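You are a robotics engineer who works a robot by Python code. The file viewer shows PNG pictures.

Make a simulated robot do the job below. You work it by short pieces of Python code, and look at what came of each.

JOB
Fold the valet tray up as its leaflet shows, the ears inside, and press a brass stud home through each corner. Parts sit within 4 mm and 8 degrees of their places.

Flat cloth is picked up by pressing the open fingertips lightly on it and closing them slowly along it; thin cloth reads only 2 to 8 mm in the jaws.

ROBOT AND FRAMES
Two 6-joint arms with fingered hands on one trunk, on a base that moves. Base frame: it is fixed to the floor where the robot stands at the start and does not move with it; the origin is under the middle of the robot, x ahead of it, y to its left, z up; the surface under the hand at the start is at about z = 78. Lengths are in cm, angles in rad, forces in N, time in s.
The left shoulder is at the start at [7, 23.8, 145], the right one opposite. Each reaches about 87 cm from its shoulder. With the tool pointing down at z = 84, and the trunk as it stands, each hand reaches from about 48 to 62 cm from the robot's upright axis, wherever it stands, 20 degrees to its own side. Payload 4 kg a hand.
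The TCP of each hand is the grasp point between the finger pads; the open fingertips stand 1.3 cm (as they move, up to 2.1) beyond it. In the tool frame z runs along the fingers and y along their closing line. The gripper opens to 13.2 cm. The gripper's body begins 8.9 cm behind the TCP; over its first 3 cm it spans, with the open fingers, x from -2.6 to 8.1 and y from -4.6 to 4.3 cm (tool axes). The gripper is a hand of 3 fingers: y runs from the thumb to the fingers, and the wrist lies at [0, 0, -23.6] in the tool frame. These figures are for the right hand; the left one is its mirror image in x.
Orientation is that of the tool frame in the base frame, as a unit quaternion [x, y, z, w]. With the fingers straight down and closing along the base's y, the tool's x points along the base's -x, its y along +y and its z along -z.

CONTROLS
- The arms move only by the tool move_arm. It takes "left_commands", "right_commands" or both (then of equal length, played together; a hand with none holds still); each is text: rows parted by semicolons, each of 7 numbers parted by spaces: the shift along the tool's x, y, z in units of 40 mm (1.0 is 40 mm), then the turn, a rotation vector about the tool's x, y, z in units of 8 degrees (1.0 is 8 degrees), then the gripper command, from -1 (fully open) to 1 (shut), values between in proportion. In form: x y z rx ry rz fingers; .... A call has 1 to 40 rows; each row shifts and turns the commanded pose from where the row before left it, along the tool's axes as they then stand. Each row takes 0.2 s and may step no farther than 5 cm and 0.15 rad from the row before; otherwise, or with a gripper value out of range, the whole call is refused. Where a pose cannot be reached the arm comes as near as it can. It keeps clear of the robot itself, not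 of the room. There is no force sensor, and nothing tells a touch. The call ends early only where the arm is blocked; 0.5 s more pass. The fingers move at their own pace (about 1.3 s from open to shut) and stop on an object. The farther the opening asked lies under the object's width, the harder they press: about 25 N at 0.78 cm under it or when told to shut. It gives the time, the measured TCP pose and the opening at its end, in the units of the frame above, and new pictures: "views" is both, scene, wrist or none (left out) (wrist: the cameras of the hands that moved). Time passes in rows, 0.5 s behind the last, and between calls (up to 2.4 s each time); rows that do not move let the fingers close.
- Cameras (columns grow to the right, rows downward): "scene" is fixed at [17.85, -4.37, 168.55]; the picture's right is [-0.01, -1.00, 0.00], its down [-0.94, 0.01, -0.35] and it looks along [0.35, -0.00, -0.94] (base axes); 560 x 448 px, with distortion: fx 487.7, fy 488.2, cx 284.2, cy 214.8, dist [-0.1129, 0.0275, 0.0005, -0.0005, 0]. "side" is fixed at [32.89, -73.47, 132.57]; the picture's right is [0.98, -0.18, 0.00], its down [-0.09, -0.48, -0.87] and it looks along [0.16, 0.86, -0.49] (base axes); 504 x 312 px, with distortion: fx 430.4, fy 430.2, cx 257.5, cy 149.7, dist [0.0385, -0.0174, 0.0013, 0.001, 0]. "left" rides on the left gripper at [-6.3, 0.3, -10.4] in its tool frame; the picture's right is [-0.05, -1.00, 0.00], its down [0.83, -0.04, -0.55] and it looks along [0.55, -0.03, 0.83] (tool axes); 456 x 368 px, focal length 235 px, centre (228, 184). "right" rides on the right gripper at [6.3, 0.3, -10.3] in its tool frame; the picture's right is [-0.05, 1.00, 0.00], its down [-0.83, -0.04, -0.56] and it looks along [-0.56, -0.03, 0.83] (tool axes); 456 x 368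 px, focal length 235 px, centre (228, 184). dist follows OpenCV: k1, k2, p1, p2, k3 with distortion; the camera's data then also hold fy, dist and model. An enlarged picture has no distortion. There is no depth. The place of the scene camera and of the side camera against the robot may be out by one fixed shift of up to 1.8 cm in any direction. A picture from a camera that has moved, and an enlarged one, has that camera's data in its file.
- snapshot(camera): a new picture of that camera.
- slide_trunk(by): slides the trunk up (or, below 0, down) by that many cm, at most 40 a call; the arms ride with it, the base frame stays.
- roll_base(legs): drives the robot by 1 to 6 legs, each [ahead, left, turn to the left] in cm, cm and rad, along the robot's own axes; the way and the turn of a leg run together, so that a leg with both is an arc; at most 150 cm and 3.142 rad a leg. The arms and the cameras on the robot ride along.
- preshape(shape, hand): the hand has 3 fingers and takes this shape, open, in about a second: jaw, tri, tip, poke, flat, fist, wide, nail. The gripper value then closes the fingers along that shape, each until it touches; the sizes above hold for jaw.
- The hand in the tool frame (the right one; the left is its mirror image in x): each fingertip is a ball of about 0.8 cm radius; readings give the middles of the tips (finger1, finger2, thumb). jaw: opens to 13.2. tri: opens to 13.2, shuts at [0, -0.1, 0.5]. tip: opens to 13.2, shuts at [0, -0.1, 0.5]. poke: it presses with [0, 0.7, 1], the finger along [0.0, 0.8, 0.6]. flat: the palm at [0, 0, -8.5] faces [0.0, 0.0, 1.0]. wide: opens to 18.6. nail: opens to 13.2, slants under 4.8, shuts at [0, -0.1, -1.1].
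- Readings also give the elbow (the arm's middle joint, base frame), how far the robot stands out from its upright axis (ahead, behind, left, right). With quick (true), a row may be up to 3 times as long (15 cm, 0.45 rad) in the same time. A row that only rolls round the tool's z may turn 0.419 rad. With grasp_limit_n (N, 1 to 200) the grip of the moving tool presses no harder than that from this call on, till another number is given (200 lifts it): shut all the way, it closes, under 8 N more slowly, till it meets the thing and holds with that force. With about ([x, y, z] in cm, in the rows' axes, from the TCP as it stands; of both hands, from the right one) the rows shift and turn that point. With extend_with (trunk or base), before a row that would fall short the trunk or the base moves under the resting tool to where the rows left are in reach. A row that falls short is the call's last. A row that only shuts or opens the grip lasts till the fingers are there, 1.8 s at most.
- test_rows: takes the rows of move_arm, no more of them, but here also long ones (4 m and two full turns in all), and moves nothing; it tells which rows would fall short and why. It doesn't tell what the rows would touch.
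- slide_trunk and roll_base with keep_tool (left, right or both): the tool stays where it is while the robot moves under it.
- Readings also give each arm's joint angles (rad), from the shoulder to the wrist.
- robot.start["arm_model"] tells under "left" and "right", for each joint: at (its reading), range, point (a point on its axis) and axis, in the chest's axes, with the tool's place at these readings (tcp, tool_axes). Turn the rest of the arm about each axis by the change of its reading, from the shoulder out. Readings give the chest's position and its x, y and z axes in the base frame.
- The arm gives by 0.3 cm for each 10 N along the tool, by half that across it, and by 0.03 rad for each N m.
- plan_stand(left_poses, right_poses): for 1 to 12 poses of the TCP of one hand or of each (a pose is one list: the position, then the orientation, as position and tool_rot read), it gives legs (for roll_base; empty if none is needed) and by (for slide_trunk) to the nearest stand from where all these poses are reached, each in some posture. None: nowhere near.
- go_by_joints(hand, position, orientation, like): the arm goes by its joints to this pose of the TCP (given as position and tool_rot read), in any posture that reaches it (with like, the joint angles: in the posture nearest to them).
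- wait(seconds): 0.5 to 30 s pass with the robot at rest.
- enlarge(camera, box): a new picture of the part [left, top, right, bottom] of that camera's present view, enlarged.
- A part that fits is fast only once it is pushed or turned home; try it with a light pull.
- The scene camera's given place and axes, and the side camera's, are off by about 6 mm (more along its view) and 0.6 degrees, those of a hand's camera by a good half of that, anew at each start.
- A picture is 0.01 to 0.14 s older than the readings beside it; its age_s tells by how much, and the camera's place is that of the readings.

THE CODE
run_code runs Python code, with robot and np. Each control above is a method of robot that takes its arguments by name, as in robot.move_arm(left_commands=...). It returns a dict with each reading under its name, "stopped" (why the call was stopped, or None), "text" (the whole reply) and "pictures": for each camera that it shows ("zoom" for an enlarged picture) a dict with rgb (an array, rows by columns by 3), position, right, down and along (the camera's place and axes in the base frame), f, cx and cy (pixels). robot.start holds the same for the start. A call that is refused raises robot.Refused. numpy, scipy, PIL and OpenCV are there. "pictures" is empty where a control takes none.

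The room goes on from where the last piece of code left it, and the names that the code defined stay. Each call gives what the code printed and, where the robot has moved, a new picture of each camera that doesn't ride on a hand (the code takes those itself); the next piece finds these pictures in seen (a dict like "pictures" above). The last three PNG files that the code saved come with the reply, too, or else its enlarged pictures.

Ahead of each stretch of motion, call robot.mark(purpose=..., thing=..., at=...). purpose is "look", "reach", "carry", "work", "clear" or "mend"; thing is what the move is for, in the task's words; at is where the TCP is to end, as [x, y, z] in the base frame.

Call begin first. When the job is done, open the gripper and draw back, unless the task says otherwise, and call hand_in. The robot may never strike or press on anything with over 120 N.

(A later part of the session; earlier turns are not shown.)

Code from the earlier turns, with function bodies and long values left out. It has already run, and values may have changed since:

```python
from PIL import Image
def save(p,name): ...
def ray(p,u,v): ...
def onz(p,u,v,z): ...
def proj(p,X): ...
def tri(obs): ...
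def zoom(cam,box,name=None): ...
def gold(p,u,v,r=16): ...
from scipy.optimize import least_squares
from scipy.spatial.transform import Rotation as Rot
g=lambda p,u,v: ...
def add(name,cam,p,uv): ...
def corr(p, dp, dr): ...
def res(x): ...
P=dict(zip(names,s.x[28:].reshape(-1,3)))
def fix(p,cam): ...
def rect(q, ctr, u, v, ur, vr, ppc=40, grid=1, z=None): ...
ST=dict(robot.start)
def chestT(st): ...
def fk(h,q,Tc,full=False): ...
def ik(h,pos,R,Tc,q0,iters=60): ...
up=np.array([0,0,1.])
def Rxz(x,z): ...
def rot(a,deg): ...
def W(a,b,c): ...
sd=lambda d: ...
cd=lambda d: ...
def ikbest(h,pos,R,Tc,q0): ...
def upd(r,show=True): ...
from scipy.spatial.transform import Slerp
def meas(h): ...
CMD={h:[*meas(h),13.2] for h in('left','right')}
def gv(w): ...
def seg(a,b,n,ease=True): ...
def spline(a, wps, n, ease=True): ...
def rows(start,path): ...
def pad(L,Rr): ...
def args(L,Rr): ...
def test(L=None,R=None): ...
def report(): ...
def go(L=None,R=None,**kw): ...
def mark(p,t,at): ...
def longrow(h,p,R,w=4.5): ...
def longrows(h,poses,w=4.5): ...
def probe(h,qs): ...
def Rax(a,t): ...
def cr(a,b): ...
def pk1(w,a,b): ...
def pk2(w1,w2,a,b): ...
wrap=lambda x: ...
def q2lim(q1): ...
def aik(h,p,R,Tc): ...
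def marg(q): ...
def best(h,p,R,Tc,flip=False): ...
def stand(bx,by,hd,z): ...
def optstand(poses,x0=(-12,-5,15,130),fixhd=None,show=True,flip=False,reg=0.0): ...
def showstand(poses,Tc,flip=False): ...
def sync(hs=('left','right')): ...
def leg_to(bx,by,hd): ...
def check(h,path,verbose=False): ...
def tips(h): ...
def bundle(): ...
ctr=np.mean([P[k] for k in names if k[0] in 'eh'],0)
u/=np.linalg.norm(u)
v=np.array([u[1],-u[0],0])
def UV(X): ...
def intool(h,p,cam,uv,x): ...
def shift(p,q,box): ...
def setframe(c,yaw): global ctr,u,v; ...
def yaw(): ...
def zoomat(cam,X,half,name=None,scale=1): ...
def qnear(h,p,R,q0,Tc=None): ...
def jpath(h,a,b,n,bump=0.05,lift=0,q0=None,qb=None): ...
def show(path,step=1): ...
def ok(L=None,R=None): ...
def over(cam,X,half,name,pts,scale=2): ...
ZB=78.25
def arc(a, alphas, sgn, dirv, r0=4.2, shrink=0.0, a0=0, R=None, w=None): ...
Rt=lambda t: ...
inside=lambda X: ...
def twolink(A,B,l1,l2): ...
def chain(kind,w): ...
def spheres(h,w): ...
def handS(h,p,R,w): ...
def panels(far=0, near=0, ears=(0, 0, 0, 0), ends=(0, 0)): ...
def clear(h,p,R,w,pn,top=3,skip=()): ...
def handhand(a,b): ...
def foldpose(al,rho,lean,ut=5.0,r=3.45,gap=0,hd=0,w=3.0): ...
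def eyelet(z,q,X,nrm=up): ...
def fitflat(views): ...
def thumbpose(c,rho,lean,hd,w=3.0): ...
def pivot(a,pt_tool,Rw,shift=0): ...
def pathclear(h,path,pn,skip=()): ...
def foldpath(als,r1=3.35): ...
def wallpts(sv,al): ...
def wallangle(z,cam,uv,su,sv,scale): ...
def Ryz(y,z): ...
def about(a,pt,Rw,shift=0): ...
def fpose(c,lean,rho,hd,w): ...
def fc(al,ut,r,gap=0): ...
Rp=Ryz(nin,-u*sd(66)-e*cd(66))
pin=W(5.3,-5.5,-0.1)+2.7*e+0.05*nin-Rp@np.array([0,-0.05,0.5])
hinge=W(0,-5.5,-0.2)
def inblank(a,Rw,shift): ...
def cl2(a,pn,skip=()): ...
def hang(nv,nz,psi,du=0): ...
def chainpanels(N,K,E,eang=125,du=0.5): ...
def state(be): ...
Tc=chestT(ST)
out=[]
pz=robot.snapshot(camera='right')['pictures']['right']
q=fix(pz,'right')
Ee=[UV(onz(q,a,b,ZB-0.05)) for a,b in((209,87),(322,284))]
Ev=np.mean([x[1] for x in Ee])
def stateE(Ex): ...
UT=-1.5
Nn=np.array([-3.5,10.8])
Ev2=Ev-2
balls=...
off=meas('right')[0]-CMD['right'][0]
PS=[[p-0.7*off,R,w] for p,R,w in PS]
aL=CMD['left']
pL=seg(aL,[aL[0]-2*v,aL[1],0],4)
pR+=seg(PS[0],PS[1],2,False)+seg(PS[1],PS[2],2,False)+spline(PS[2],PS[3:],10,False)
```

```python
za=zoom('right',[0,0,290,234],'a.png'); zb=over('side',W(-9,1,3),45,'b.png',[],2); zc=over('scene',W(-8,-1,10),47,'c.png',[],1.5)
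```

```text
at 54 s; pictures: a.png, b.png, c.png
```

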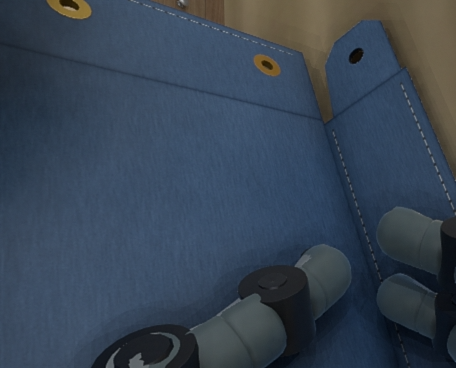

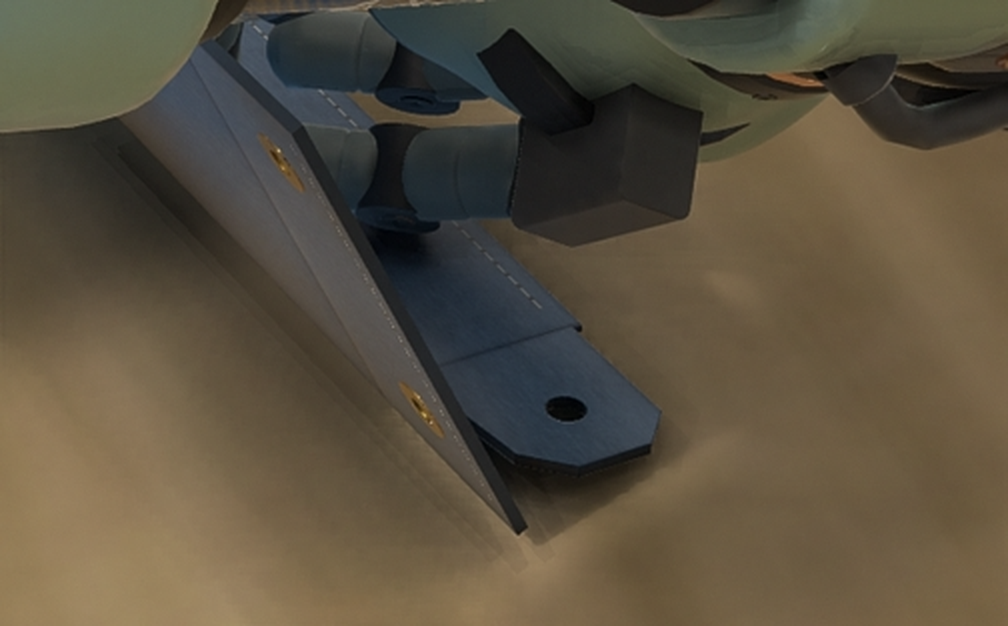

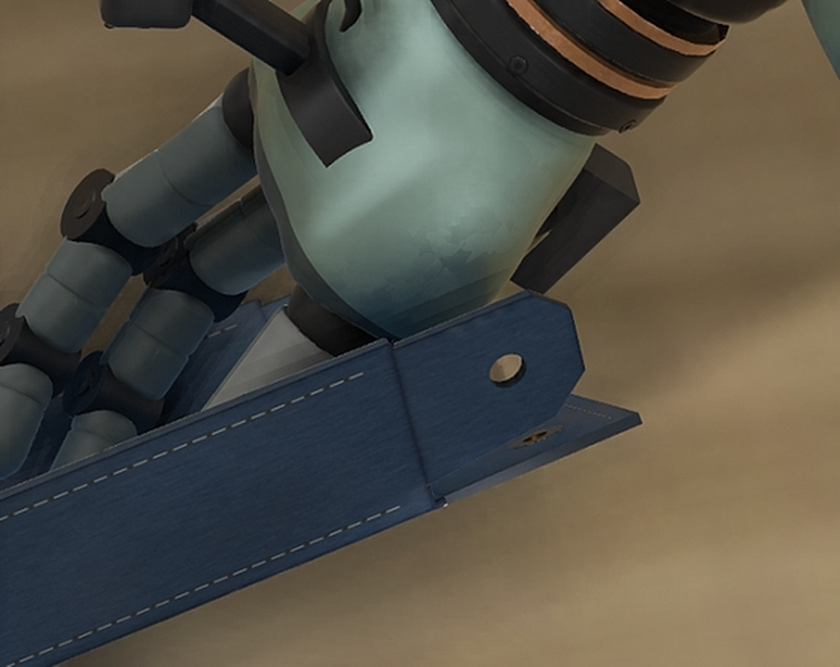

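```python
ANG=['F','N','LF','RF','LN','RN','L','R']
def Hx(pt,axis,deg):
    T=np.eye(4); T[:3,:3]=Rax(np.array(axis,float),np.radians(deg)); T[:3,3]=np.array(pt)-T[:3,:3]@np.array(pt); return T
# blank coords: (v, u, up) right handed; points are given as (u,v,z)
def partT(ang):
    T={'base':np.eye(4)}
    T['F']=Hx([5.5,0,-0.1],[0,-1,0],ang['F']); T['N']=Hx([-5.5,0,-0.1],[0,1,0],ang['N'])
    T['L']=Hx([0,7.5,-0.1],[1,0,0],ang['L']); T['R']=Hx([0,-7.5,-0.1],[-1,0,0],ang['R'])
    for e_,s in(('L',1),('R',-1)):
        for w_ in 'FN': T[e_+w_]=T[w_]@Hx([0,s*7.27,-0.1],[s,0,0],ang[e_+w_])
    return T
def mp(M,ang,part,pt):
    return (M@partT(ang)[part]@np.array([pt[1],pt[0],pt[2],1.]))[:3]
def flatM(): 
    M=np.eye(4); M[:3,:3]=np.stack([v,u,up],1); M[:3,3]=ctr; return M
def fitmodel(obs,M0,ang0,free,wpose=(0.02,0.02)):
    def unp(x):
        M=M0.copy(); M[:3,:3]=Rot.from_rotvec(x[3:6]).as_matrix()@M0[:3,:3]; M[:3,3]=M0[:3,3]+x[:3]; a=dict(ang0); a.update(zip(free,x[6:])); return M,a
    def f(x):
        M,a=unp(x); r=[]
        for q,uv,part,pt in obs:
            X=mp(M,a,part,pt); r+=list((proj(q,X)[0]-uv)*((X-q['position'])@q['along'])/q['f'])
        return np.r_[r,x[:3]*wpose[0],x[3:6]*wpose[1],1e-4*(x[6:]-[ang0[k] for k in free])]
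    s=least_squares(f,np.r_[np.zeros(6),[ang0[k] for k in free]]); M,a=unp(s.x)
    print('res',np.abs(s.fun[:2*len(obs)]).reshape(-1,2).max(1),{k:round(float(a[k]),1) for k in free}); return M,a
def ob(z,cam,scale,lst): 
    q=fix(z,cam); return [(q,(np.array(uv)+0.5)/scale-0.5,part,pt) for uv,part,pt in lst]
obs=ob(za,'right',1,[((266,65),'L',(10.03,3.4,0)),((68,3),'L',(10.03,-3.4,0)),((356,56),'LF',(9.35,8.01,0)),((404,68),'F',(7.27,9.72,0))])
obs+=ob(zb,'side',2,[((281,162),'R',(-10.03,-3.4,-.2)),((421,409),'R',(-10.03,3.4,-.2)),((567,408),'RF',(-9.35,8.01,0)),((581,324),'F',(-7.27,9.72,0)),((515,534),'R',(-11.73,5.5,-.2)),((293,132),'R',(-11.73,-5.5,-.2))])
obs+=ob(zc,'scene',1.5,[((506,369),'RN',(-9.35,-8.01,-.2)),((537,437),'R',(-10.03,-3.4,-.2)),((388,341),'N',(-7.27,-9.72,-.2))])
M0=flatM(); M0[:3,:3]=rot(u,72)@M0[:3,:3]; M0[:3,3]=W(0.5,-1.7,5.3)
A0=dict.fromkeys(ANG,0.); A0.update(F=70,N=55)
M,A=fitmodel(obs,M0,A0,['F','N'])
for nm,part,pt in[('N L','base',(7.25,-5.5,-.1)),('N R','base',(-7.25,-5.5,-.1)),('K L','base',(7.25,5.5,-.1)),('K R','base',(-7.25,5.5,-.1)),('E L','F',(7.25,9.7,-.1)),('E R','F',(-7.25,9.7,-.1)),('top L','N',(7.25,-9.7,-.1)),('top R','N',(-7.25,-9.7,-.1))]: print(nm,UV(mp(M,A,part,pt)))
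def mpanels(M,A):
    out=[]
    for nm,part,o,a,b in[('base','base',(-7.5,-5.5),(7.5,-5.5),(-7.5,5.5)),('wallF','F',(-7.25,5.5),(7.25,5.5),(-7.25,9.72)),('wallN','N',(-7.25,-5.5),(7.25,-5.5),(-7.25,-9.72)),('endL','L',(7.5,-5.5),(11.72,-5.5),(7.5,5.5)),('endR','R',(-7.5,-5.5),(-11.72,-5.5),(-7.5,5.5))]+[('ear'+e_+w_,e_+w_,(s*7.27,t*6.2),(s*10.8,t*6.2),(s*7.27,t*9.5)) for e_,s in(('L',1),('R',-1)) for w_,t in(('F',1),('N',-1))]:
        O_,A_,B_=[mp(M,A,part,(*p,-0.1)) for p in(o,a,b)]; l1=np.linalg.norm(A_-O_); l2=np.linalg.norm(B_-O_); out.append((nm,O_,(A_-O_)/l1,l1,(B_-O_)/l2,l2))
    return out
print(clear('right',*meas('right'),1.0,mpanels(M,A),6))
```

```text
res [0.02 0.07 0.05 0.06 0.07 0.05 0.06 0.02 0.04 0.03 0.02 0.18 0.03] {'F': 60.3, 'N': 58.4}
N L [ 7.93 -3.59 10.6 ]
N R [-6.55 -4.27 10.48]
K L [7.82 0.63 0.44]
K R [-6.67 -0.04  0.33]
E L [ 7.63  4.8  -0.08]
E R [-6.86  4.12 -0.19]
top L [ 7.79 -1.14 14.  ]
top R [-6.69 -1.81 13.89]
[(-0.11, 't2', 'base'), (0.03, 'f20tip', 'wallF'), (0.44, 'f21', 'table'), (1.11, 'palm', 'earRN'), (1.82, 'f21', 'earRF'), (1.97, 't2', 'endR')]
at 54 s; pictures: none, as the robot has not moved
```

```python
Kmid=mp(M,A,'base',(0,5.5,-.1)); ax=M[:3,1].copy(); ax[2]=0; ax/=np.linalg.norm(ax); vv=np.cross(ax,up)
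def swung(be,dz):
    Rw=rot(ax,be-67.4); M2=M.copy(); M2[:3,:3]=Rw@M[:3,:3]; M2[:3,3]=Kmid+Rw@(M[:3,3]-Kmid)+dz*up; return M2,Rw
tipR=tips('right')[1]; out=[]; Tc=chestT(ST)
for be in(82,88):
  M2,Rw=swung(be,-0.45)
  for lag in(10,20):
    A2=dict(A); A2.update(F=be,N=A['N']-lag); pn=mpanels(M2,A2)
    Nw=mp(M2,A2,'base',(0,-5.5,-.1)); N0=mp(M,A,'base',(0,-5.5,-.1)); aL2=about(CMD['left'],N0,rot(ax,be-67.4-lag),Nw-N0)
    print(be,lag,best('left',*aL2[:2],Tc),robot.test_rows(left_commands=longrow('left',aL2[0],aL2[1],0))['text'][:60])
    for lean in(45,52,60):
      for rho in(20,42,55,70):
        for hd in(10,18,26):
          for dv in(1.0,1.8):
            c=tipR+dv*vv; c[2]=ZB+1.0; ps=fpose(c,lean,rho,hd,0.3); m=best('right',*ps[:2],Tc)[1]
            if m>0.03: out.append((be,clear('right',*ps,pn,1,skip=('f20tip',))[0],lag,lean,rho,hd,dv,round(float(m),2)))
for be in(82,88):
    for o in sorted([o for o in out if o[0]==be],key=lambda o:-o[1][0])[:6]: print(o)
```

```text
82 10 (None, np.float64(-0.7656072158527003)) left hand would fall short: row 1 (row 1: the arm is stretch
82 20 (array([ 0.76, -0.13,  0.  ,  0.48,  1.08, -1.61,  0.2 ]), np.float64(0.2832817560525626)) every row is in reach
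left fingertips at the last pose, as n
88 10 (None, np.float64(-1.484950578156302)) left hand would fall short: row 1 (row 1: the arm is stretch
88 20 (None, np.float64(-0.7825524869185572)) left hand would fall short: row 1 (row 1: the arm is stretch
(82, (0.12, 't2', 'base'), 10, 45, 42, 18, 1.8, 0.08)
(82, (0.12, 't2', 'base'), 20, 45, 42, 18, 1.8, 0.08)
(82, (0.07, 'f20', 'wallF'), 10, 45, 55, 10, 1.8, 0.42)
(82, (0.07, 'f20', 'wallF'), 20, 45, 55, 10, 1.8, 0.42)
(82, (0.06, 'f20', 'wallF'), 10, 52, 42, 10, 1.8, 0.14)
(82, (0.06, 'f20', 'wallF'), 20, 52, 42, 10, 1.8, 0.14)
(88, (-0.12, 'f21', 'wallF'), 20, 45, 70, 10, 1.8, 0.36)
(88, (-0.12, 'f21', 'wallF'), 20, 45, 70, 18, 1.0, 0.06)
(88, (-0.15, 'palm', 'earRN'), 10, 45, 70, 18, 1.0, 0.06)
(88, (-0.39, 'f21', 'wallF'), 20, 52, 70, 10, 1.0, 0.12)
(88, (-0.4, 'palm', 'earRN'), 10, 52, 70, 10, 1.0, 0.12)
(88, (-0.41, 'wrist', 'earRN'), 10, 45, 70, 10, 1.8, 0.36)
at 54 s; pictures: scene, side
```

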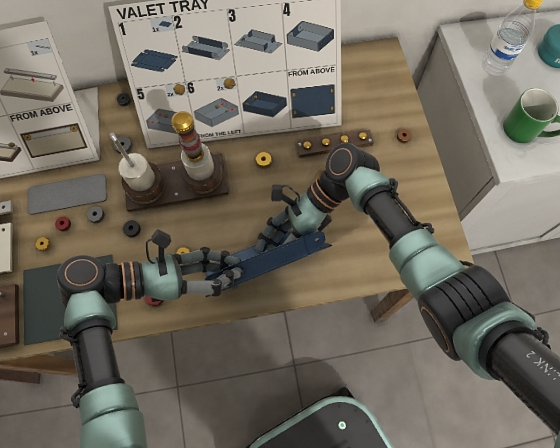

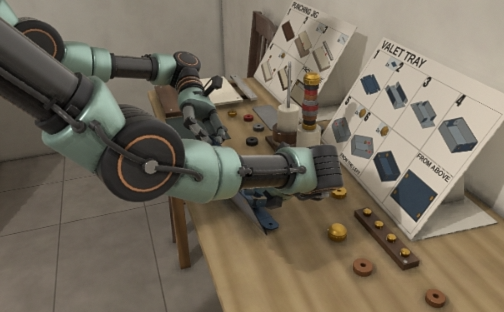

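```python
be=87; lag=24
M2,Rw=swung(be,-0.4); A2=dict(A); A2.update(F=be,N=A['N']-lag); pn=mpanels(M2,A2)
Nw=mp(M2,A2,'base',(0,-5.5,-.1)); N0=mp(M,A,'base',(0,-5.5,-.1)); aL2=about(CMD['left'],N0,rot(ax,be-67.4-lag),Nw-N0); print(best('left',*aL2[:2],Tc),UV(Nw),UV(N0))
out=[]
for lean in(35,40,45,52):
  for rho in(55,65,75,85):
    for hd in(14,20,26,32):
        c=tipR+0.3*vv; c[2]=ZB+1.1; ps=fpose(c,lean,rho,hd,1.0); m=best('right',*ps[:2],Tc)[1]
        if m>0.0: out.append((clear('right',*ps,pn,3,skip=('f20tip',)),lean,rho,hd,round(float(m),2)))
for o in sorted(out,key=lambda o:-o[0][0][0])[:8]: print(o)
```

```text
(None, np.float64(-0.37975117893029403)) [ 0.52 -0.28 10.97] [ 0.69 -3.93 10.54]
([(-0.0, 'f21', 'wallF'), (0.02, 'box', 'earRN'), (0.2, 't2', 'base')], 45, 75, 20, 0.21)
([(-0.19, 't2', 'base'), (-0.14, 'box', 'earRN'), (0.19, 'f21', 'wallF')], 40, 75, 26, 0.23)
([(-0.41, 'box', 'earRN'), (-0.04, 'f21', 'wallF'), (0.24, 'f21', 'table')], 45, 85, 20, 0.09)
([(-0.42, 't2', 'base'), (-0.19, 'f21', 'wallF'), (0.09, 'f21', 'table')], 52, 65, 14, 0.16)
([(-0.44, 'box', 'earRN'), (0.16, 'f21', 'wallF'), (0.44, 'f21', 'table')], 40, 85, 26, 0.13)
([(-0.5, 'box', 'earRN'), (0.19, 't2', 'base'), (0.26, 'f20', 'wallF')], 35, 85, 32, 0.22)
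([(-0.67, 't2', 'base'), (-0.17, 'box', 'earRN'), (0.2, 'palm', 'wallN')], 35, 75, 32, 0.29)
([(-0.7, 'palm', 'earRN'), (-0.69, 't2', 'base'), (-0.51, 'box', 'endR')], 45, 65, 14, 0.45)
at 54 s; pictures: none, as the robot has not moved
```

```python
be=85.5; lag=25
M2,Rw=swung(be,-0.35); Nw=mp(M2,A,'base',(0,-5.5,-.1)); aL2=about(CMD['left'],N0,rot(ax,be-67.4-lag),Nw-N0); print(best('left',*aL2[:2],Tc))
aR=CMD['right']; bF=np.array([-1.2,1.33,0.5]); c=aR[0]+aR[1]@bF+0.3*vv+0.1*up
Rb=fpose(c,45,75,20,1.0)[1]; sl=Slerp([0,1],Rot.from_matrix([aR[1],Rb])); c0=aR[0]+aR[1]@bF
pR=[]
for t in(0.1,0.27,0.46,0.65,0.82,0.94,1):
    R_=sl(t).as_matrix(); pR.append([c0+(c-c0)*t-R_@bF,R_,1.0])
pL=[list(CMD['left'])]*2+seg(CMD['left'],aL2,7)
if ok(pL,pR):
    go(pL,pR,views='none'); print(UV(tips('right')))
    za=zoom('right',[0,0,456,368],'a.png'); zb=over('side',W(-9,1,3),60,'b.png',[],2); zc=over('scene',W(-4,0,6),70,'c.png',[],1.5)
```

```text
(array([ 0.78, -0.13,  0.  ,  0.45,  1.08, -1.6 ,  0.17]), np.float64(0.24943422713121038))
t 56.4 stopped None
  left [39.75, 5.1, 92.05] [0.327, 0.754, -0.46, 0.335] w 0.0 [[-1.19, 0.7, 0.43], [1.23, 0.59, 0.36], [-0.02, -0.83, 0.43]] [0.745, -0.136, 0.0, 0.522, 1.073, -1.613, 0.195]
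  right [43.33, -0.32, 80.91] [0.8, 0.457, -0.096, -0.376] w 0.91 [[1.17, 1.28, 0.57], [-1.18, 1.24, 0.55], [-0.06, -1.38, 0.5]] [0.717, 0.077, 0.0, 0.476, 0.805, -1.531, 0.801]
  left meas-cmd [-0.09 -0.07 -0.13] [-0.03 -0.07 -0.09]
  right meas-cmd [0.13 0.07 0.37] [ 0.69  0.27 -0.29]
   ["left joints allow a turn about the tool's z of: [3.142, -2.793]", "right joints allow a turn about the tool's z of: [2.094, -3.665]", 'chest position: [-9.69, -15.87, 133.94]']
[[-0.06  3.72  1.6 ]
 [-1.22  1.72  1.2 ]
 [ 0.74  1.44  3.25]]
at 56 s; pictures: scene, side, a.png, b.png, c.png
```

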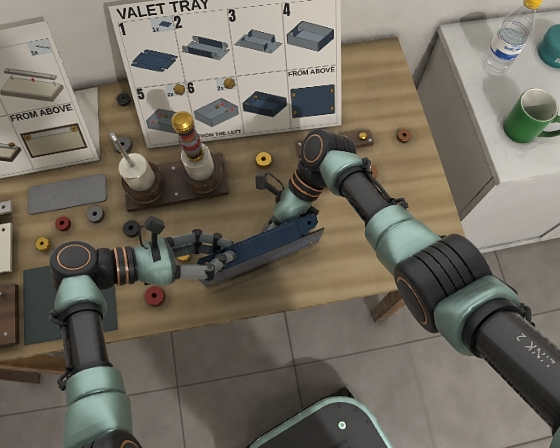

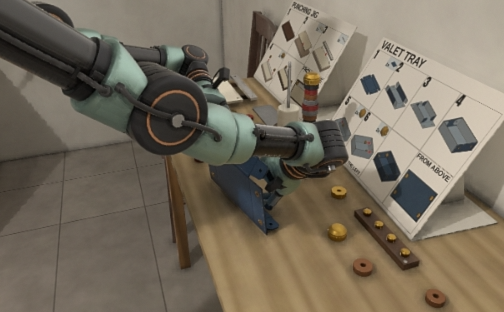

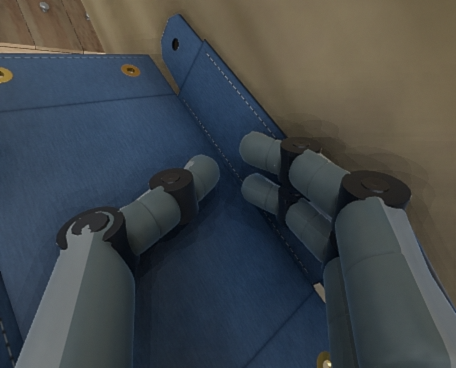

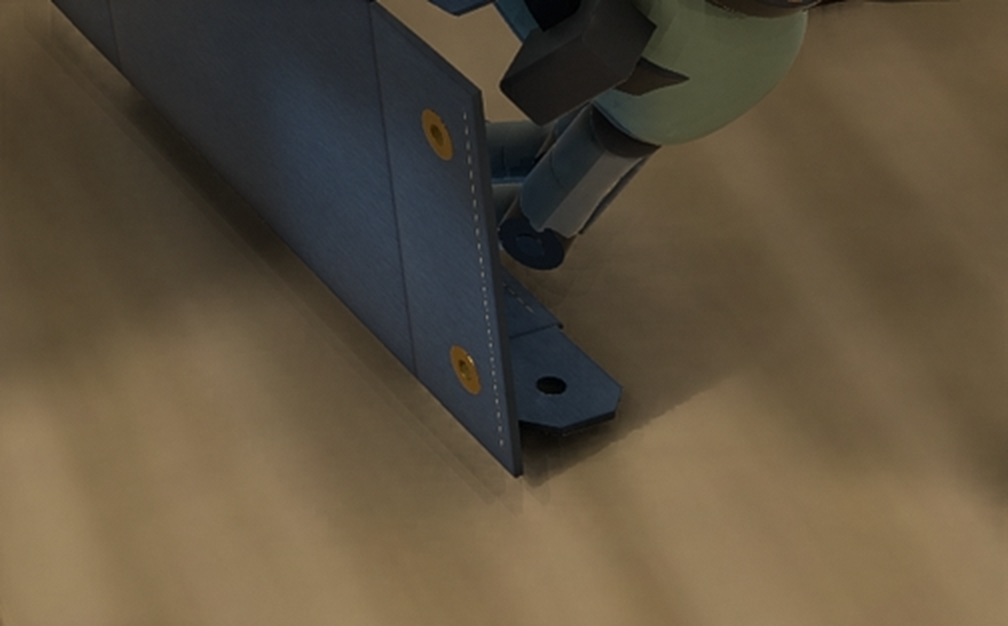

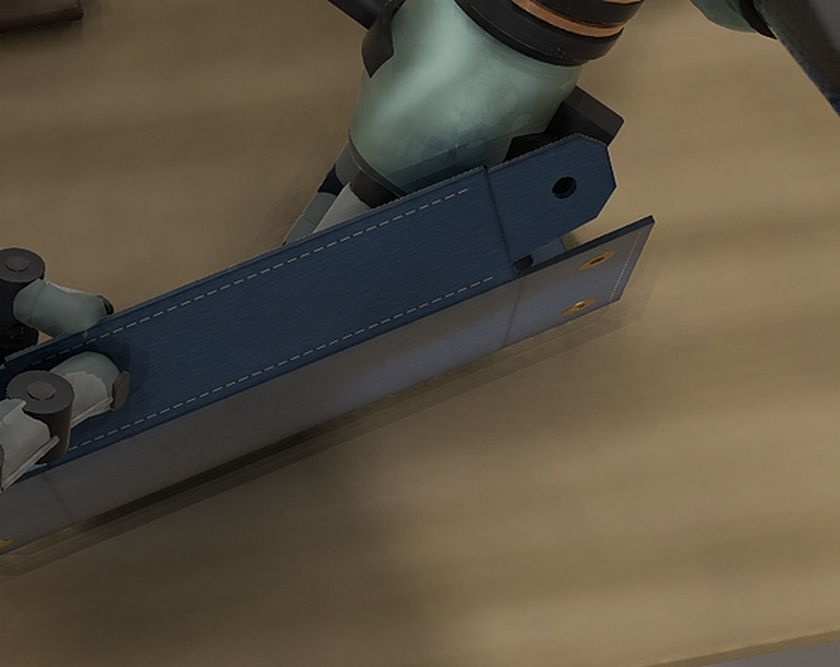

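```python
obs=ob(za,'right',1,[((131,70),'L',(10.03,3.4,0)),((176,44),'LF',(9.35,8.01,0)),((205,40),'F',(7.27,9.72,0))])
obs+=ob(zb,'side',2,[((436,134),'R',(-10.03,-3.4,-.2)),((465,369),'R',(-10.03,3.4,-.2)),((551,384),'RF',(-9.35,8.01,0)),((562,324),'F',(-7.27,9.72,0)),((515,476),'R',(-11.73,5.5,-.2)),((475,97),'R',(-11.73,-5.5,-.2))])
obs+=ob(zc,'scene',1.5,[((564,187),'RN',(-9.35,-8.01,-.2)),((596,261),'R',(-10.03,-3.4,-.2)),((578,307),'R',(-10.03,3.4,-.2)),((484,169),'N',(-7.27,-9.72,-.2))])
M,A=fitmodel(obs,M2,A,['F','N'])
for nm,part,pt in[('N L','base',(7.25,-5.5,-.1)),('N R','base',(-7.25,-5.5,-.1)),('K L','base',(7.25,5.5,-.1)),('K R','base',(-7.25,5.5,-.1)),('E L','F',(7.25,9.7,-.1)),('E R','F',(-7.25,9.7,-.1)),('top L','N',(7.25,-9.7,-.1)),('top R','N',(-7.25,-9.7,-.1))]: print(nm,UV(mp(M,A,part,pt)))
print(clear('right',*meas('right'),1.0,mpanels(M,A),6))
```

```text
res [0.02 0.02 0.06 0.03 0.02 0.09 0.01 0.04 0.08 0.01 0.02 0.03 0.02] {'F': 77.5, 'N': 40.5}
N L [ 7.86 -0.53 11.14]
N R [-6.62 -1.17 11.26]
K L [7.72 0.55 0.2 ]
K R [-6.76 -0.09  0.31]
E L [ 7.54  4.72 -0.3 ]
E R [-6.95  4.08 -0.18]
top L [ 7.78  1.86 14.59]
top R [-6.7   1.22 14.71]
[(0.05, 'f21', 'wallF'), (0.32, 'f21', 'table'), (0.55, 't0tip', 'base'), (0.58, 'box', 'earRN'), (0.76, 'box', 'endR'), (1.07, 'palm', 'wallN')]
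at 56 s; pictures: none, as the robot has not moved
```

```python
F1=zoom('right',[220,110,420,270],'a.png'); F2=zoom('right',[50,130,240,280],'b.png')
F3=over('side',(P['S2']+P['S3'])/2,42,'c.png',[P[k] for k in('S1','S2','S3','S4')],2.5)
print(ST['right_fingertips'],ST['right_grip_width'])
```

```text
[[1.17, 1.28, 0.57], [-1.18, 1.24, 0.55], [-0.06, -1.38, 0.5]] 0.91
at 56 s; pictures: a.png, b.png, c.png
```

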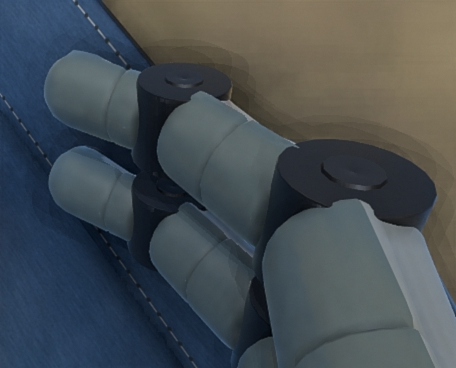

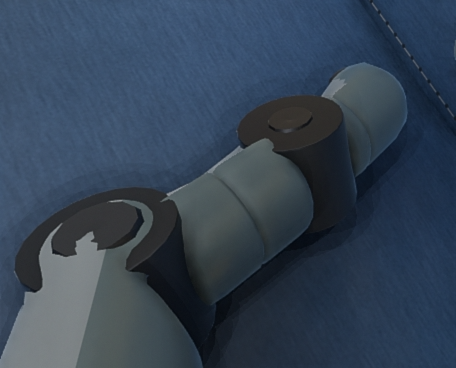

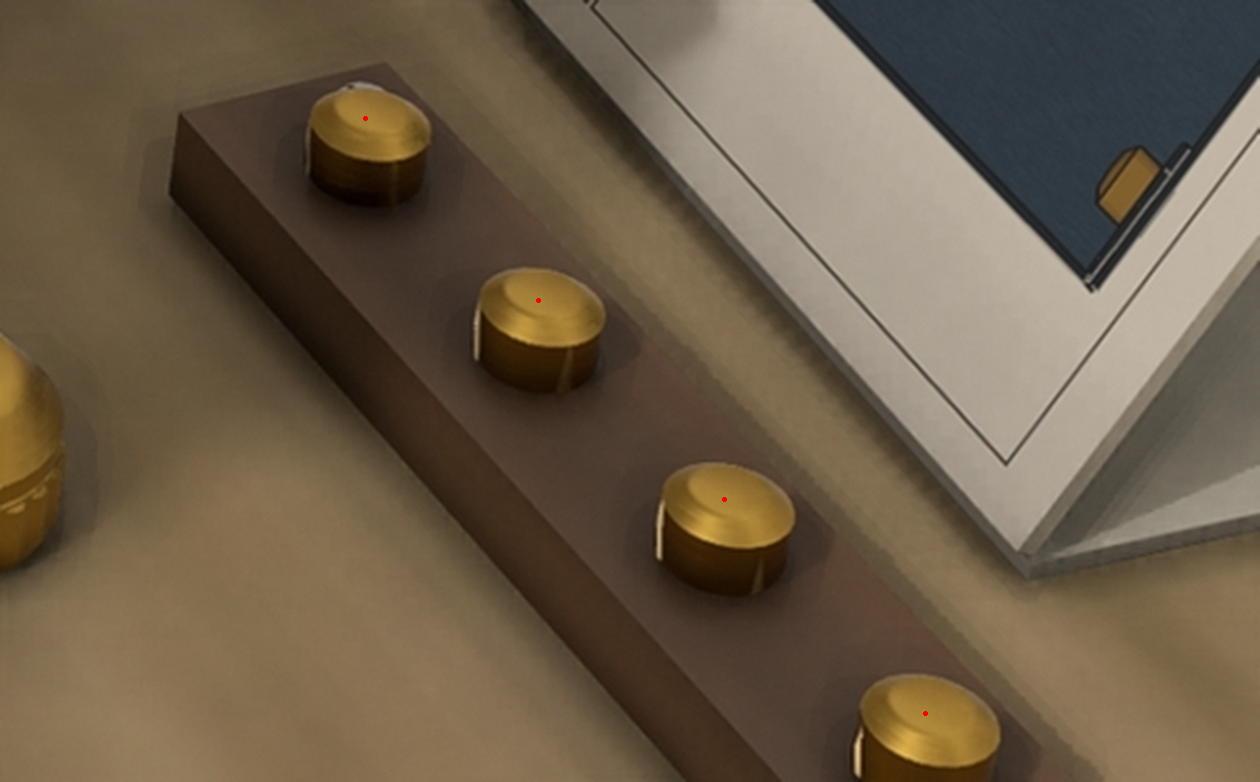

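```python
print('f1 DIP',intool('right',F1,'right',(183,79),1.92),'PIP',intool('right',F1,'right',(353,169),2.02),'tip',intool('right',F1,'right',(81,90),1.2))
print('t DIP',intool('right',F2,'right',(289,118),0.88),'PIP',intool('right',F2,'right',(97,226),1.02),'tip',intool('right',F2,'right',(368,101),0))
q=fix(F3,'side'); D=P['S2']-q['position']; dep=D@q['along']; ppc=q['f']*2.5/dep; el=np.arcsin(-D[2]/np.linalg.norm(D))
print('px/cm',ppc,'dia',(606-477)/ppc/1.02,'side h',(392-347)/ppc/np.cos(el),'cone h',(310-297)/ppc/np.cos(el),np.degrees(el))
print('rack top corner',onz(q,181/2.5,115/2.5,79.45),onz(q,386/2.5,64/2.5,79.45),'rack h',(193-115)/ppc/np.cos(el))
print(chain('f',0.95),chain('t',0.95))
zoom('scene',[222,72,246,92],'a.png'); zoom('side',[372,112,396,142],'b.png')
z=zoom('scene',[165,70,258,145]); Image.fromarray(z['rgb'][40:200,0:450]).resize((1350,480),Image.LANCZOS).save('a.png')
z=zoom('scene',[270,60,363,135]); Image.fromarray(z['rgb'][120:360,100:420]).resize((1280,960),Image.LANCZOS).save('b.png')
```

```text
f1 DIP [ 1.92  3.   -1.  ] PIP [ 2.02  4.33 -4.13] tip [1.2  1.34 0.26]
t DIP [ 0.88 -2.38 -1.44] PIP [ 1.02 -4.37 -4.2 ] tip [ 0.   -1.27  0.54]
px/cm 78.7651569941198 dia 1.605666681331388 side h 0.7222535688096142 cone h 0.20865103098944415 37.71885908885532
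rack top corner [64.23 -8.26 79.45] [67.37 -7.72 79.45] rack h 1.251906185936665
(array([1.3, 0.5]), array([ 3.06, -0.95]), array([ 4.16, -4.22]), array([ 2.8, -9.5])) (array([1.41, 0.4 ]), array([ 2.48, -1.51]), array([ 4.47, -4.24]), array([ 2.8, -9.5]))
at 56 s; pictures: a.png, b.png
```

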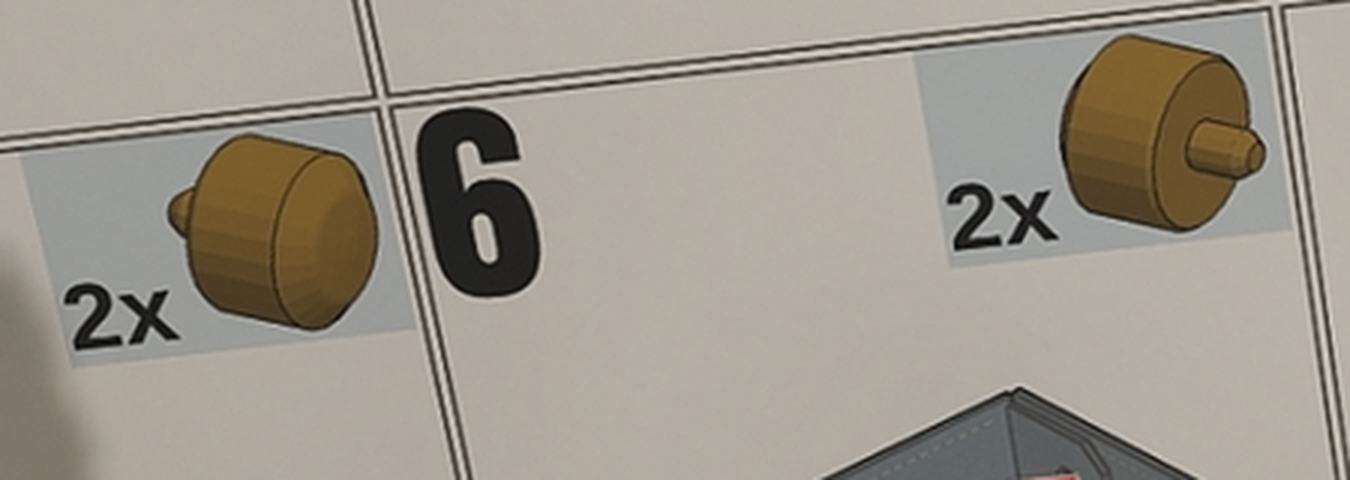

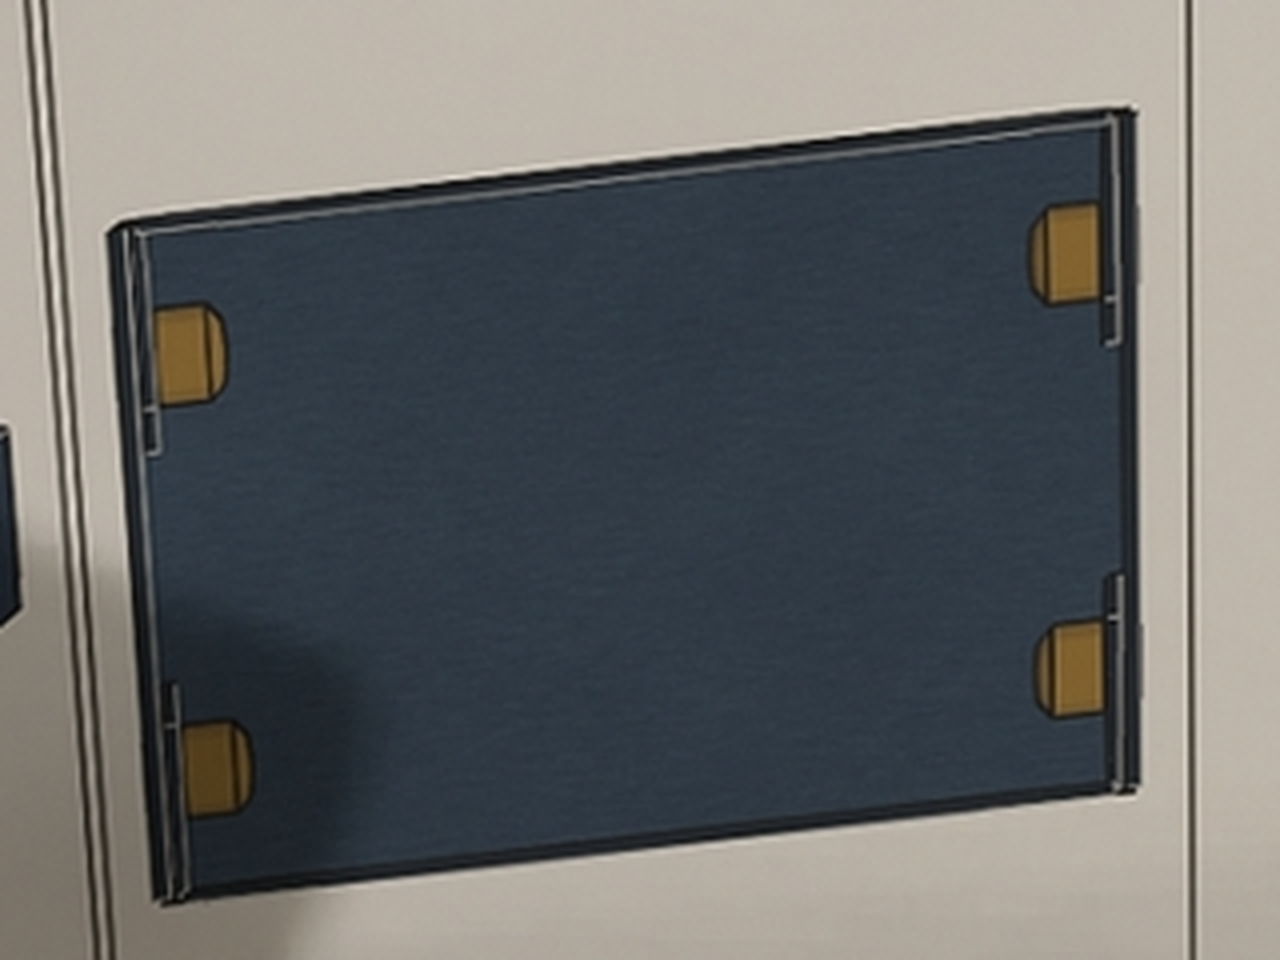

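```python
SL={'f':([0,1,3,11,13.2],[52,48.5,42.5,7,-8]),'t':([0,1,3,11,13.2],[32,29,22,-4,-15])}
_sph0=spheres
from functools import lru_cache
@lru_cache(200)
def spheres(h,w):
    S,N=_sph0(h,w); S=list(S); N=list(N); m=1 if h=='right' else -1
    for nm,kind,x,sg,b in(('f1','f',1.2*m,1,0.75),('f2','f',-1.2*m,1,0.75),('t','t',0,-1,0.85)):
        c=chain(kind,w); d=(c[0]-c[1])/np.linalg.norm(c[0]-c[1]); n=np.array([d[1],-d[0]])
        for a in(0.68,-0.1):
            for dx in(-0.48,0.48):
                p=c[0]+a*d+b*n; S.append([x+dx,sg*p[0],p[1],0.07]); N.append(nm+'nail')
    return np.array(S),N
WS=1.32  # opening on the stud: ball centres 3.3 apart
def studgrip(fin,theta,tilt=0):
    # returns R (tool in grip frame) and the pinch point in the tool frame; grip frame: z up = stud axis, hand points along +x
    s=1 if fin=='f1' else -1
    F=np.array([1.2*s,WS/2+0.83,0.5]); T=np.array([0,-(WS/2+0.93),0.42]); L=(F-T)/np.linalg.norm(F-T); c=T+1.7*L
    z=np.array([0,0,1.]); z=z-L*(L@z); z/=np.linalg.norm(z); xp=np.cross(L,z)
    dn=cd(theta)*z+sd(theta)*s*xp; fw=sd(theta)*z-cd(theta)*s*xp
    G=np.stack([fw,np.cross(-dn,fw),-dn],0)
    return rot([1,0,0],tilt)@G,c
def standM(stud_xy,nh,z0):
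    # tray standing on its R end; nh: heading from the opening into the base
    n=np.array([cd(nh),sd(nh),0]); M=np.eye(4); M[:3,2]=-n; M[:3,1]=up; M[:3,0]=np.cross(up,-n); M[:3,3]=np.array([*stud_xy,z0+7.6]); return M
AS=dict(F=90,N=90,LF=55,LN=55,RF=90,RN=90,L=55,R=90)
Ms=standM((45,0),90,77.95); pn=mpanels(Ms,AS)
for side in('F','N'):
    hole=mp(Ms,AS,'R'+side,(-9.35,8.01*(1 if side=='F' else -1),0)); print(side,hole,mp(Ms,AS,'R',(-10.03,3.4*(1 if side=='F' else -1),0)))
    for fin in('f1','f2'):
        out=[]
        for th in(30,40,48,55,62,70):
          for tl in(-6,0,6):
            G,c=studgrip(fin,th,tl)
            for hd in range(-70,71,5):
                R=rot(up,90+hd)@G; p=hole+(0.9+0.2)*up-R@c
                cs=[x for x in clear('right',p,R,1.6,pn,12) if x[2] not in('earRF','earRN','endR') or 'tip' not in x[1]]
                out.append((cs[0][0],th,tl,hd,cs[:3]))
        for th in(30,40,48,55,62,70): print('  ',fin,max(o for o in out if o[1]==th))
```

```text
F [48.42 -2.41 78.38] [48.4  -2.43 78.15]
   f1 (-0.85, 30, 6, 40, [(-0.85, 't0', 'wallF'), (-0.13, 'tnail', 'endR'), (-0.01, 'tnail', 'table')])
   f1 (-0.57, 40, 6, -30, [(-0.57, 't0', 'wallF'), (-0.53, 'f21', 'base'), (-0.12, 'tnail', 'endR')])
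   f1 (-0.35, 48, 6, -40, [(-0.35, 'f21', 'base'), (-0.28, 't0tip', 'wallF'), (-0.1, 'tnail', 'endR')])
   f1 (-0.17, 55, 6, -45, [(-0.17, 't0tip', 'wallF'), (-0.15, 'f21', 'base'), (-0.06, 'tnail', 'earRF')])
   f1 (-0.12, 62, 6, -50, [(-0.12, 'f11', 'base'), (-0.12, 'tnail', 'earRF'), (-0.06, 't0tip', 'wallF')])
   f1 (-1.84, 70, 6, 70, [(-1.84, 'cam', 'table'), (-0.87, 't0', 'wallF'), (-0.42, 't0', 'base')])
   f2 (-0.87, 30, 6, 45, [(-0.87, 'cam', 'earLF'), (-0.86, 'f10', 'base'), (-0.81, 'f20', 'wallF')])
   f2 (-0.82, 40, 6, -20, [(-0.82, 'f20', 'wallF'), (-0.15, 'f2nail', 'earRF'), (-0.13, 'cam', 'earLF')])
   f2 (-0.83, 48, 6, -35, [(-0.83, 'f10', 'wallF'), (-0.13, 'f2nail', 'earRF'), (0.1, 'f2nail', 'endR')])
   f2 (-0.58, 55, -6, -45, [(-0.58, 'f11', 'wallF'), (-0.06, 'tnail', 'earRF'), (-0.05, 't2', 'wallN')])
   f2 (-0.38, 62, 0, -50, [(-0.38, 'f11', 'wallF'), (-0.29, 't2', 'wallN'), (-0.13, 'tnail', 'base')])
   f2 (-0.17, 70, 0, -45, [(-0.17, 'f10', 'wallF'), (-0.07, 'tnail', 'base'), (0.05, 't2', 'wallN')])
N [41.58 -2.41 78.38] [41.6  -2.43 78.15]
   f1 (-0.84, 30, -6, 30, [(-0.84, 'f10', 'wallN'), (-0.75, 'box', 'earLN'), (-0.47, 'box', 'endL')])
   f1 (-0.82, 40, -6, 25, [(-0.82, 'f20', 'wallN'), (-0.15, 'f1nail', 'earRN'), (0.04, 'f1nail', 'endR')])
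   f1 (-0.83, 48, -6, 35, [(-0.83, 'f20', 'wallN'), (-0.13, 'f1nail', 'earRN'), (0.1, 'f1nail', 'endR')])
   f1 (-0.58, 55, 6, 45, [(-0.58, 'f21', 'wallN'), (-0.27, 'box', 'wallF'), (-0.06, 'tnail', 'earRN')])
   f1 (-0.3, 62, 6, 45, [(-0.3, 'f21', 'wallN'), (-0.12, 'tnail', 'earRN'), (-0.11, 't2', 'wallF')])
   f1 (-0.75, 70, -6, -40, [(-0.75, 'f20', 'wallN'), (-0.4, 'cam', 'table'), (0.12, 'f1nail', 'earRN')])
   f2 (-0.87, 30, -6, -35, [(-0.87, 't0', 'wallN'), (-0.86, 'cam', 'base'), (-0.84, 'cam', 'endL')])
   f2 (-0.57, 40, -6, 30, [(-0.57, 't0', 'wallN'), (-0.53, 'f11', 'base'), (-0.12, 'tnail', 'endR')])
   f2 (-0.35, 48, -6, 40, [(-0.35, 'f11', 'base'), (-0.28, 't0tip', 'wallN'), (-0.1, 'tnail', 'endR')])
   f2 (-0.17, 55, -6, 45, [(-0.17, 't0tip', 'wallN'), (-0.15, 'f11', 'base'), (-0.06, 'tnail', 'earRN')])
   f2 (-0.12, 62, -6, 50, [(-0.12, 'f21', 'base'), (-0.12, 'tnail', 'earRN'), (-0.06, 't0tip', 'wallN')])
   f2 (-0.13, 70, 0, 50, [(-0.13, 'f21', 'base'), (-0.07, 't0tip', 'wallN'), (0.07, 'tnail', 'earRN')])
at 56 s; pictures: none, as the robot has not moved
```

```python
aL=CMD['left']; aR=CMD['right']
pr=[aL[0]-0.45*up+0.5*vv,aL[1],0]
pL=seg(aL,pr,2,False)+[pr]*2
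end=hang(-5.0,-0.15,0,1.5)
pL+=spline(pr,[hang(-4.2,9.8,52,0.7),hang(-5.3,6.4,33,1.1),hang(-5.1,2.4,12,1.5),end],17)
Rer=Rxz(u,u*sd(55)-up*cd(55))
w1=[aR[0]+0.8*up+1.2*vv,aR[1],1.0]; w2=[W(-5,8.5,6.0),Slerp([0,1],Rot.from_matrix([aR[1],Rer]))(0.6).as_matrix(),1.0]; w3=[W(-9.5,2.5,8.0),Rer,1.0]
pR=[list(aR)]*4+spline(aR,[w1,w2],8); pR+=[pR[-1]]*2+spline(w2,[w3],7)
check('left',pL); check('right',pR)
A3=dict(A); A3.update(F=88,N=40); pathclear('right',pR[5:12],mpanels(M,A3))
if ok(pL,pR):
    mark('carry','valet tray',end[0])
    go(pL,pR,views='none')
    zb=over('side',W(0,0,2),80,'b.png',[],1.7); zc=over('scene',W(2,0,2),90,'c.png',[],1.5)
```

```text
left row 1 out of reach
right row 4 out of reach
right least clearances [((0.76, 'f2nail', 'wallF'), 0), ((1.69, 'f2nail', 'wallF'), 1), ((2.78, 'f2nail', 'table'), 2), ((3.18, 'f2nail', 'table'), 3)]
right hand would fall short: row 6, 8 (row 6: the arm is stretched; short by 0.8 cm and 0.035 rad; another posture of the arm reaches the last pose; with extend_with the robot looks for a place from which the rows are in reach)
left fingertips at the last pose, as now bent (base frame): [[32.5, 1.9, 81.8], [33.2, 3.3, 80.0], [31.8, 2.1, 80.1]]
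right fingertips at the last pose, as now bent (base frame): [[48.3, -7.1, 87.0], [48.8, -8.4, 85.0], [46.1, -8.9, 86.0]]
at 56 s; pictures: scene, side
```

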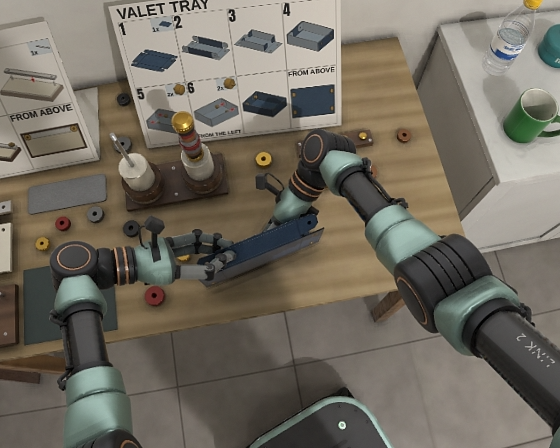

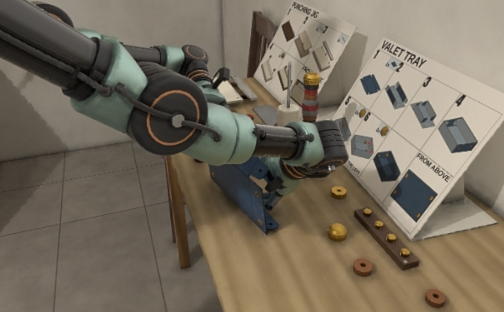

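```python
pr=[aL[0]-0.45*up+0.3*vv,aL[1],0]
pL=seg(aL,pr,2,False)+[pr]
sw=spline(pr,[hang(-4.2,9.8,52,0.7),hang(-5.3,6.4,33,1.1),hang(-5.1,2.4,12,1.5),end],17); pL+=sw
sl=Slerp([0,1],Rot.from_matrix([aR[1],Rer]))
w1=[aR[0]+1.5*up+0.2*vv,sl(0.1).as_matrix(),1.0]; w2=[W(-3.5,4.0,6.2),sl(0.45).as_matrix(),1.0]; w3=[W(-9.5,0.5,8.0),Rer,1.0]
pR=[list(aR)]*6+spline(aR,[w1,w2,w3],13)
check('right',pR[6:])
def chainAt(a):
    N=UV(a[0]+a[1]@(Rp.T@(hinge-pin))); be=np.degrees(np.arcsin(min(1,(N[2]+0.2)/11))); K=np.array([N[1]+11*cd(be),-0.1]); fa=max(0,53-be)
    return chainpanels(N[1:],K,K+4.2*np.array([cd(fa),sd(fa)]),eang=55+min(be,63),du=N[0])
pp_=pad(pL,pR); print([clear('right',*b,chainAt(a),1)[0] for a,b in zip(*pp_)][5:])
if ok(pL,pR):
    mark('carry','valet tray',end[0])
    go(pL,pR,views='none')
    zb=over('side',W(0,0,2),80,'b.png',[],1.7); zc=over('scene',W(2,0,2),90,'c.png',[],1.5)
```

```text
right min margin 0.35 max step 0.11 [ 0.34  0.35  1.08  1.28 -1.57 -0.15]
[(-0.17, 'f21', 'wallF'), (0.59, 'f21', 'wallF'), (0.95, 'f2nail', 'base'), (1.28, 'f2nail', 'base'), (1.91, 'f2nail', 'base'), (2.58, 'f2nail', 'base'), (2.92, 'f21', 'wallF'), (3.26, 'f2nail', 'base'), (3.62, 'f2nail', 'base'), (4.02, 'f2nail', 'base'), (4.43, 'f2nail', 'base'), (4.83, 'f2nail', 'base'), (5.21, 'f2nail', 'base'), (5.52, 'f2nail', 'base'), (5.71, 'f2nail', 'base')]
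t 60.9 stopped None
  left [32.09, 2.73, 80.82] [0.569, 0.587, -0.068, 0.573] w 0.0 [[-1.13, 0.7, 0.39], [1.22, 0.74, 0.5], [-0.02, -0.83, 0.43]] [0.112, -0.119, 0.0, 1.094, 1.192, -1.243, -0.932]
  right [45.57, -9.51, 86.28] [0.48, 0.745, 0.251, -0.389] w 0.91 [[1.17, 1.28, 0.57], [-1.18, 1.24, 0.55], [-0.06, -1.38, 0.5]] [0.325, 0.351, 0.0, 1.101, 1.295, -1.562, -0.141]
  left meas-cmd [-0.05 -0.16  0.18] [ 0.13 -0.11  0.21]
  right meas-cmd [ 0.02 -0.12  0.03] [ 0.16  0.04 -0.24]
   ["left joints allow a turn about the tool's z of: [1.92, -3.84]", "right joints allow a turn about the tool's z of: [3.142, -2.793]", 'chest position: [-9.72, -15.95, 133.98]']
at 61 s; pictures: scene, side, b.png, c.png
```

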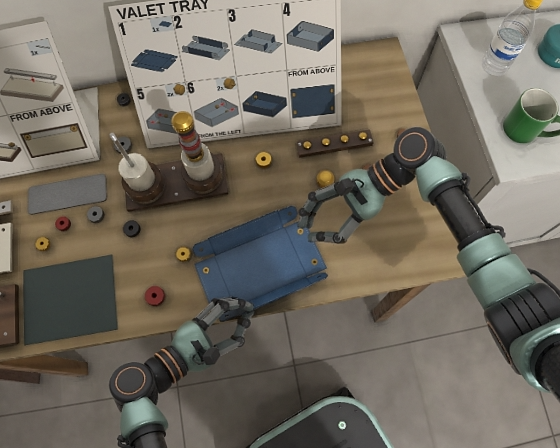

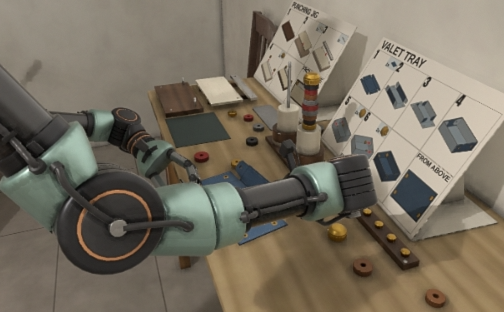

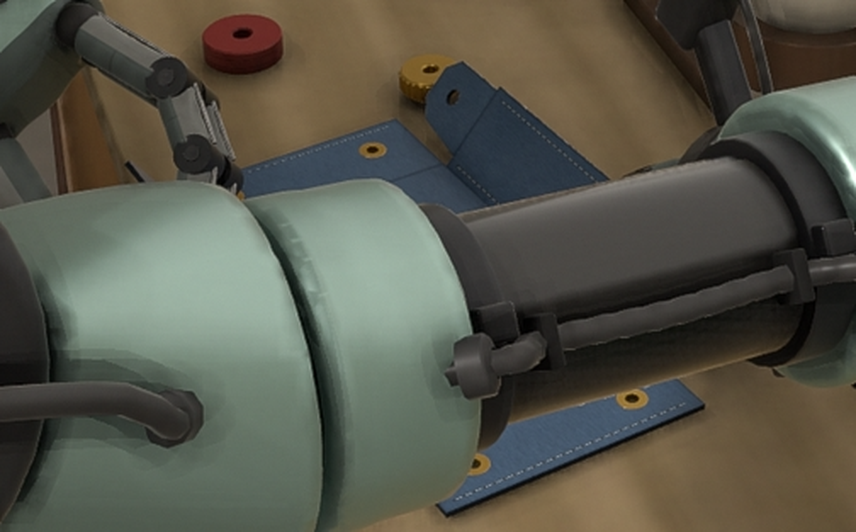

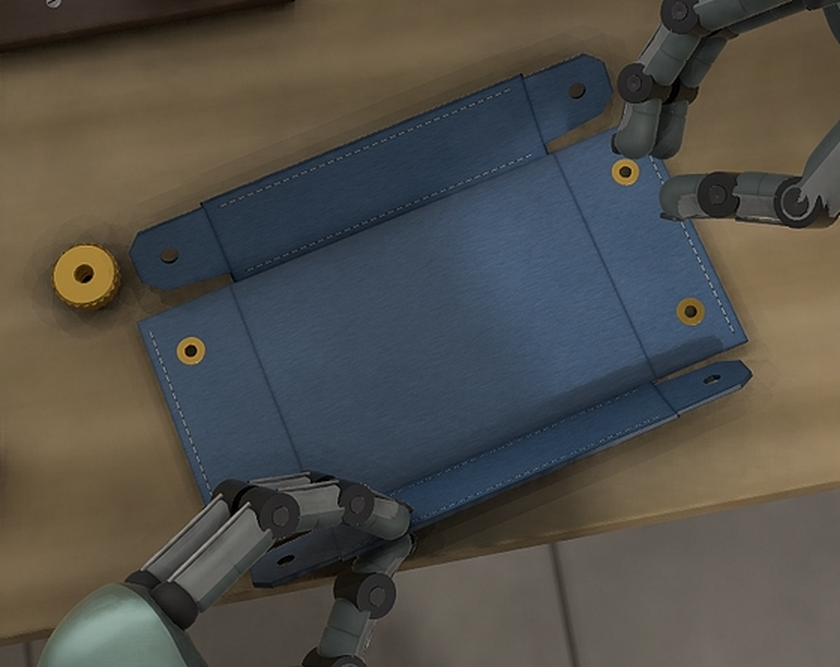

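```python
obs=ob(zc,'scene',1.5,[((190,351),'L',(10.03,3.4,0)),((625,172),'R',(-10.03,3.4,0)),((690,311),'R',(-10.03,-3.4,0)),((169,256),'LF',(9.35,8.01,0)),((577,90),'RF',(-9.35,8.01,0)),((712,379),'RN',(-9.35,-8.01,0)),((286,560),'LN',(9.35,-8.01,0)),((523,73),'F',(-7.27,9.72,0))])
obs+=ob(zb,'side',1.7,[((373,150),'L',(10.03,3.4,0)),((632,398),'R',(-10.03,3.4,0)),((453,97),'LF',(9.35,8.01,0)),((500,87),'F',(7.27,9.72,0))])
A=dict.fromkeys(ANG,0.); A.update(F=50,N=55)
M0=flatM(); M0[:3,3]=W(1.5,0.5,0)
M,A=fitmodel(obs,M0,A,['F','N']); print(M)
setframe(M[:2,3],np.degrees(np.arctan2(M[1,0],M[0,0]))); print(ctr,yaw())
NUT=tri([(fix(zc,'scene'),83/1.5,273/1.5),(fix(zb,'side'),430/1.7,70/1.7)]); print(NUT,UV(NUT[0])); NUT=NUT[0]
print([round(float(inside(W(a,-5.5,0))),2) for a in(11.7,7.5,0,-7.5)])
```

```text
res [0.04 0.02 0.01 0.07 0.03 0.01 0.03 0.05 0.05 0.03 0.03 0.03] {'F': 48.6, 'N': 55.1}
[[ 0.93 -0.37  0.02 40.83]
 [ 0.37  0.93  0.01  0.2 ]
 [-0.02 -0.    1.   78.33]
 [ 0.    0.    0.    1.  ]]
[40.83  0.2  78.25] 21.943359914736597
(array([43.43, 15.27, 79.22]), [0.02, 0.02]) [13.01  8.04  0.97]
[1.7, 2.6, 4.21, 5.81]
at 61 s; pictures: none, as the robot has not moved
```

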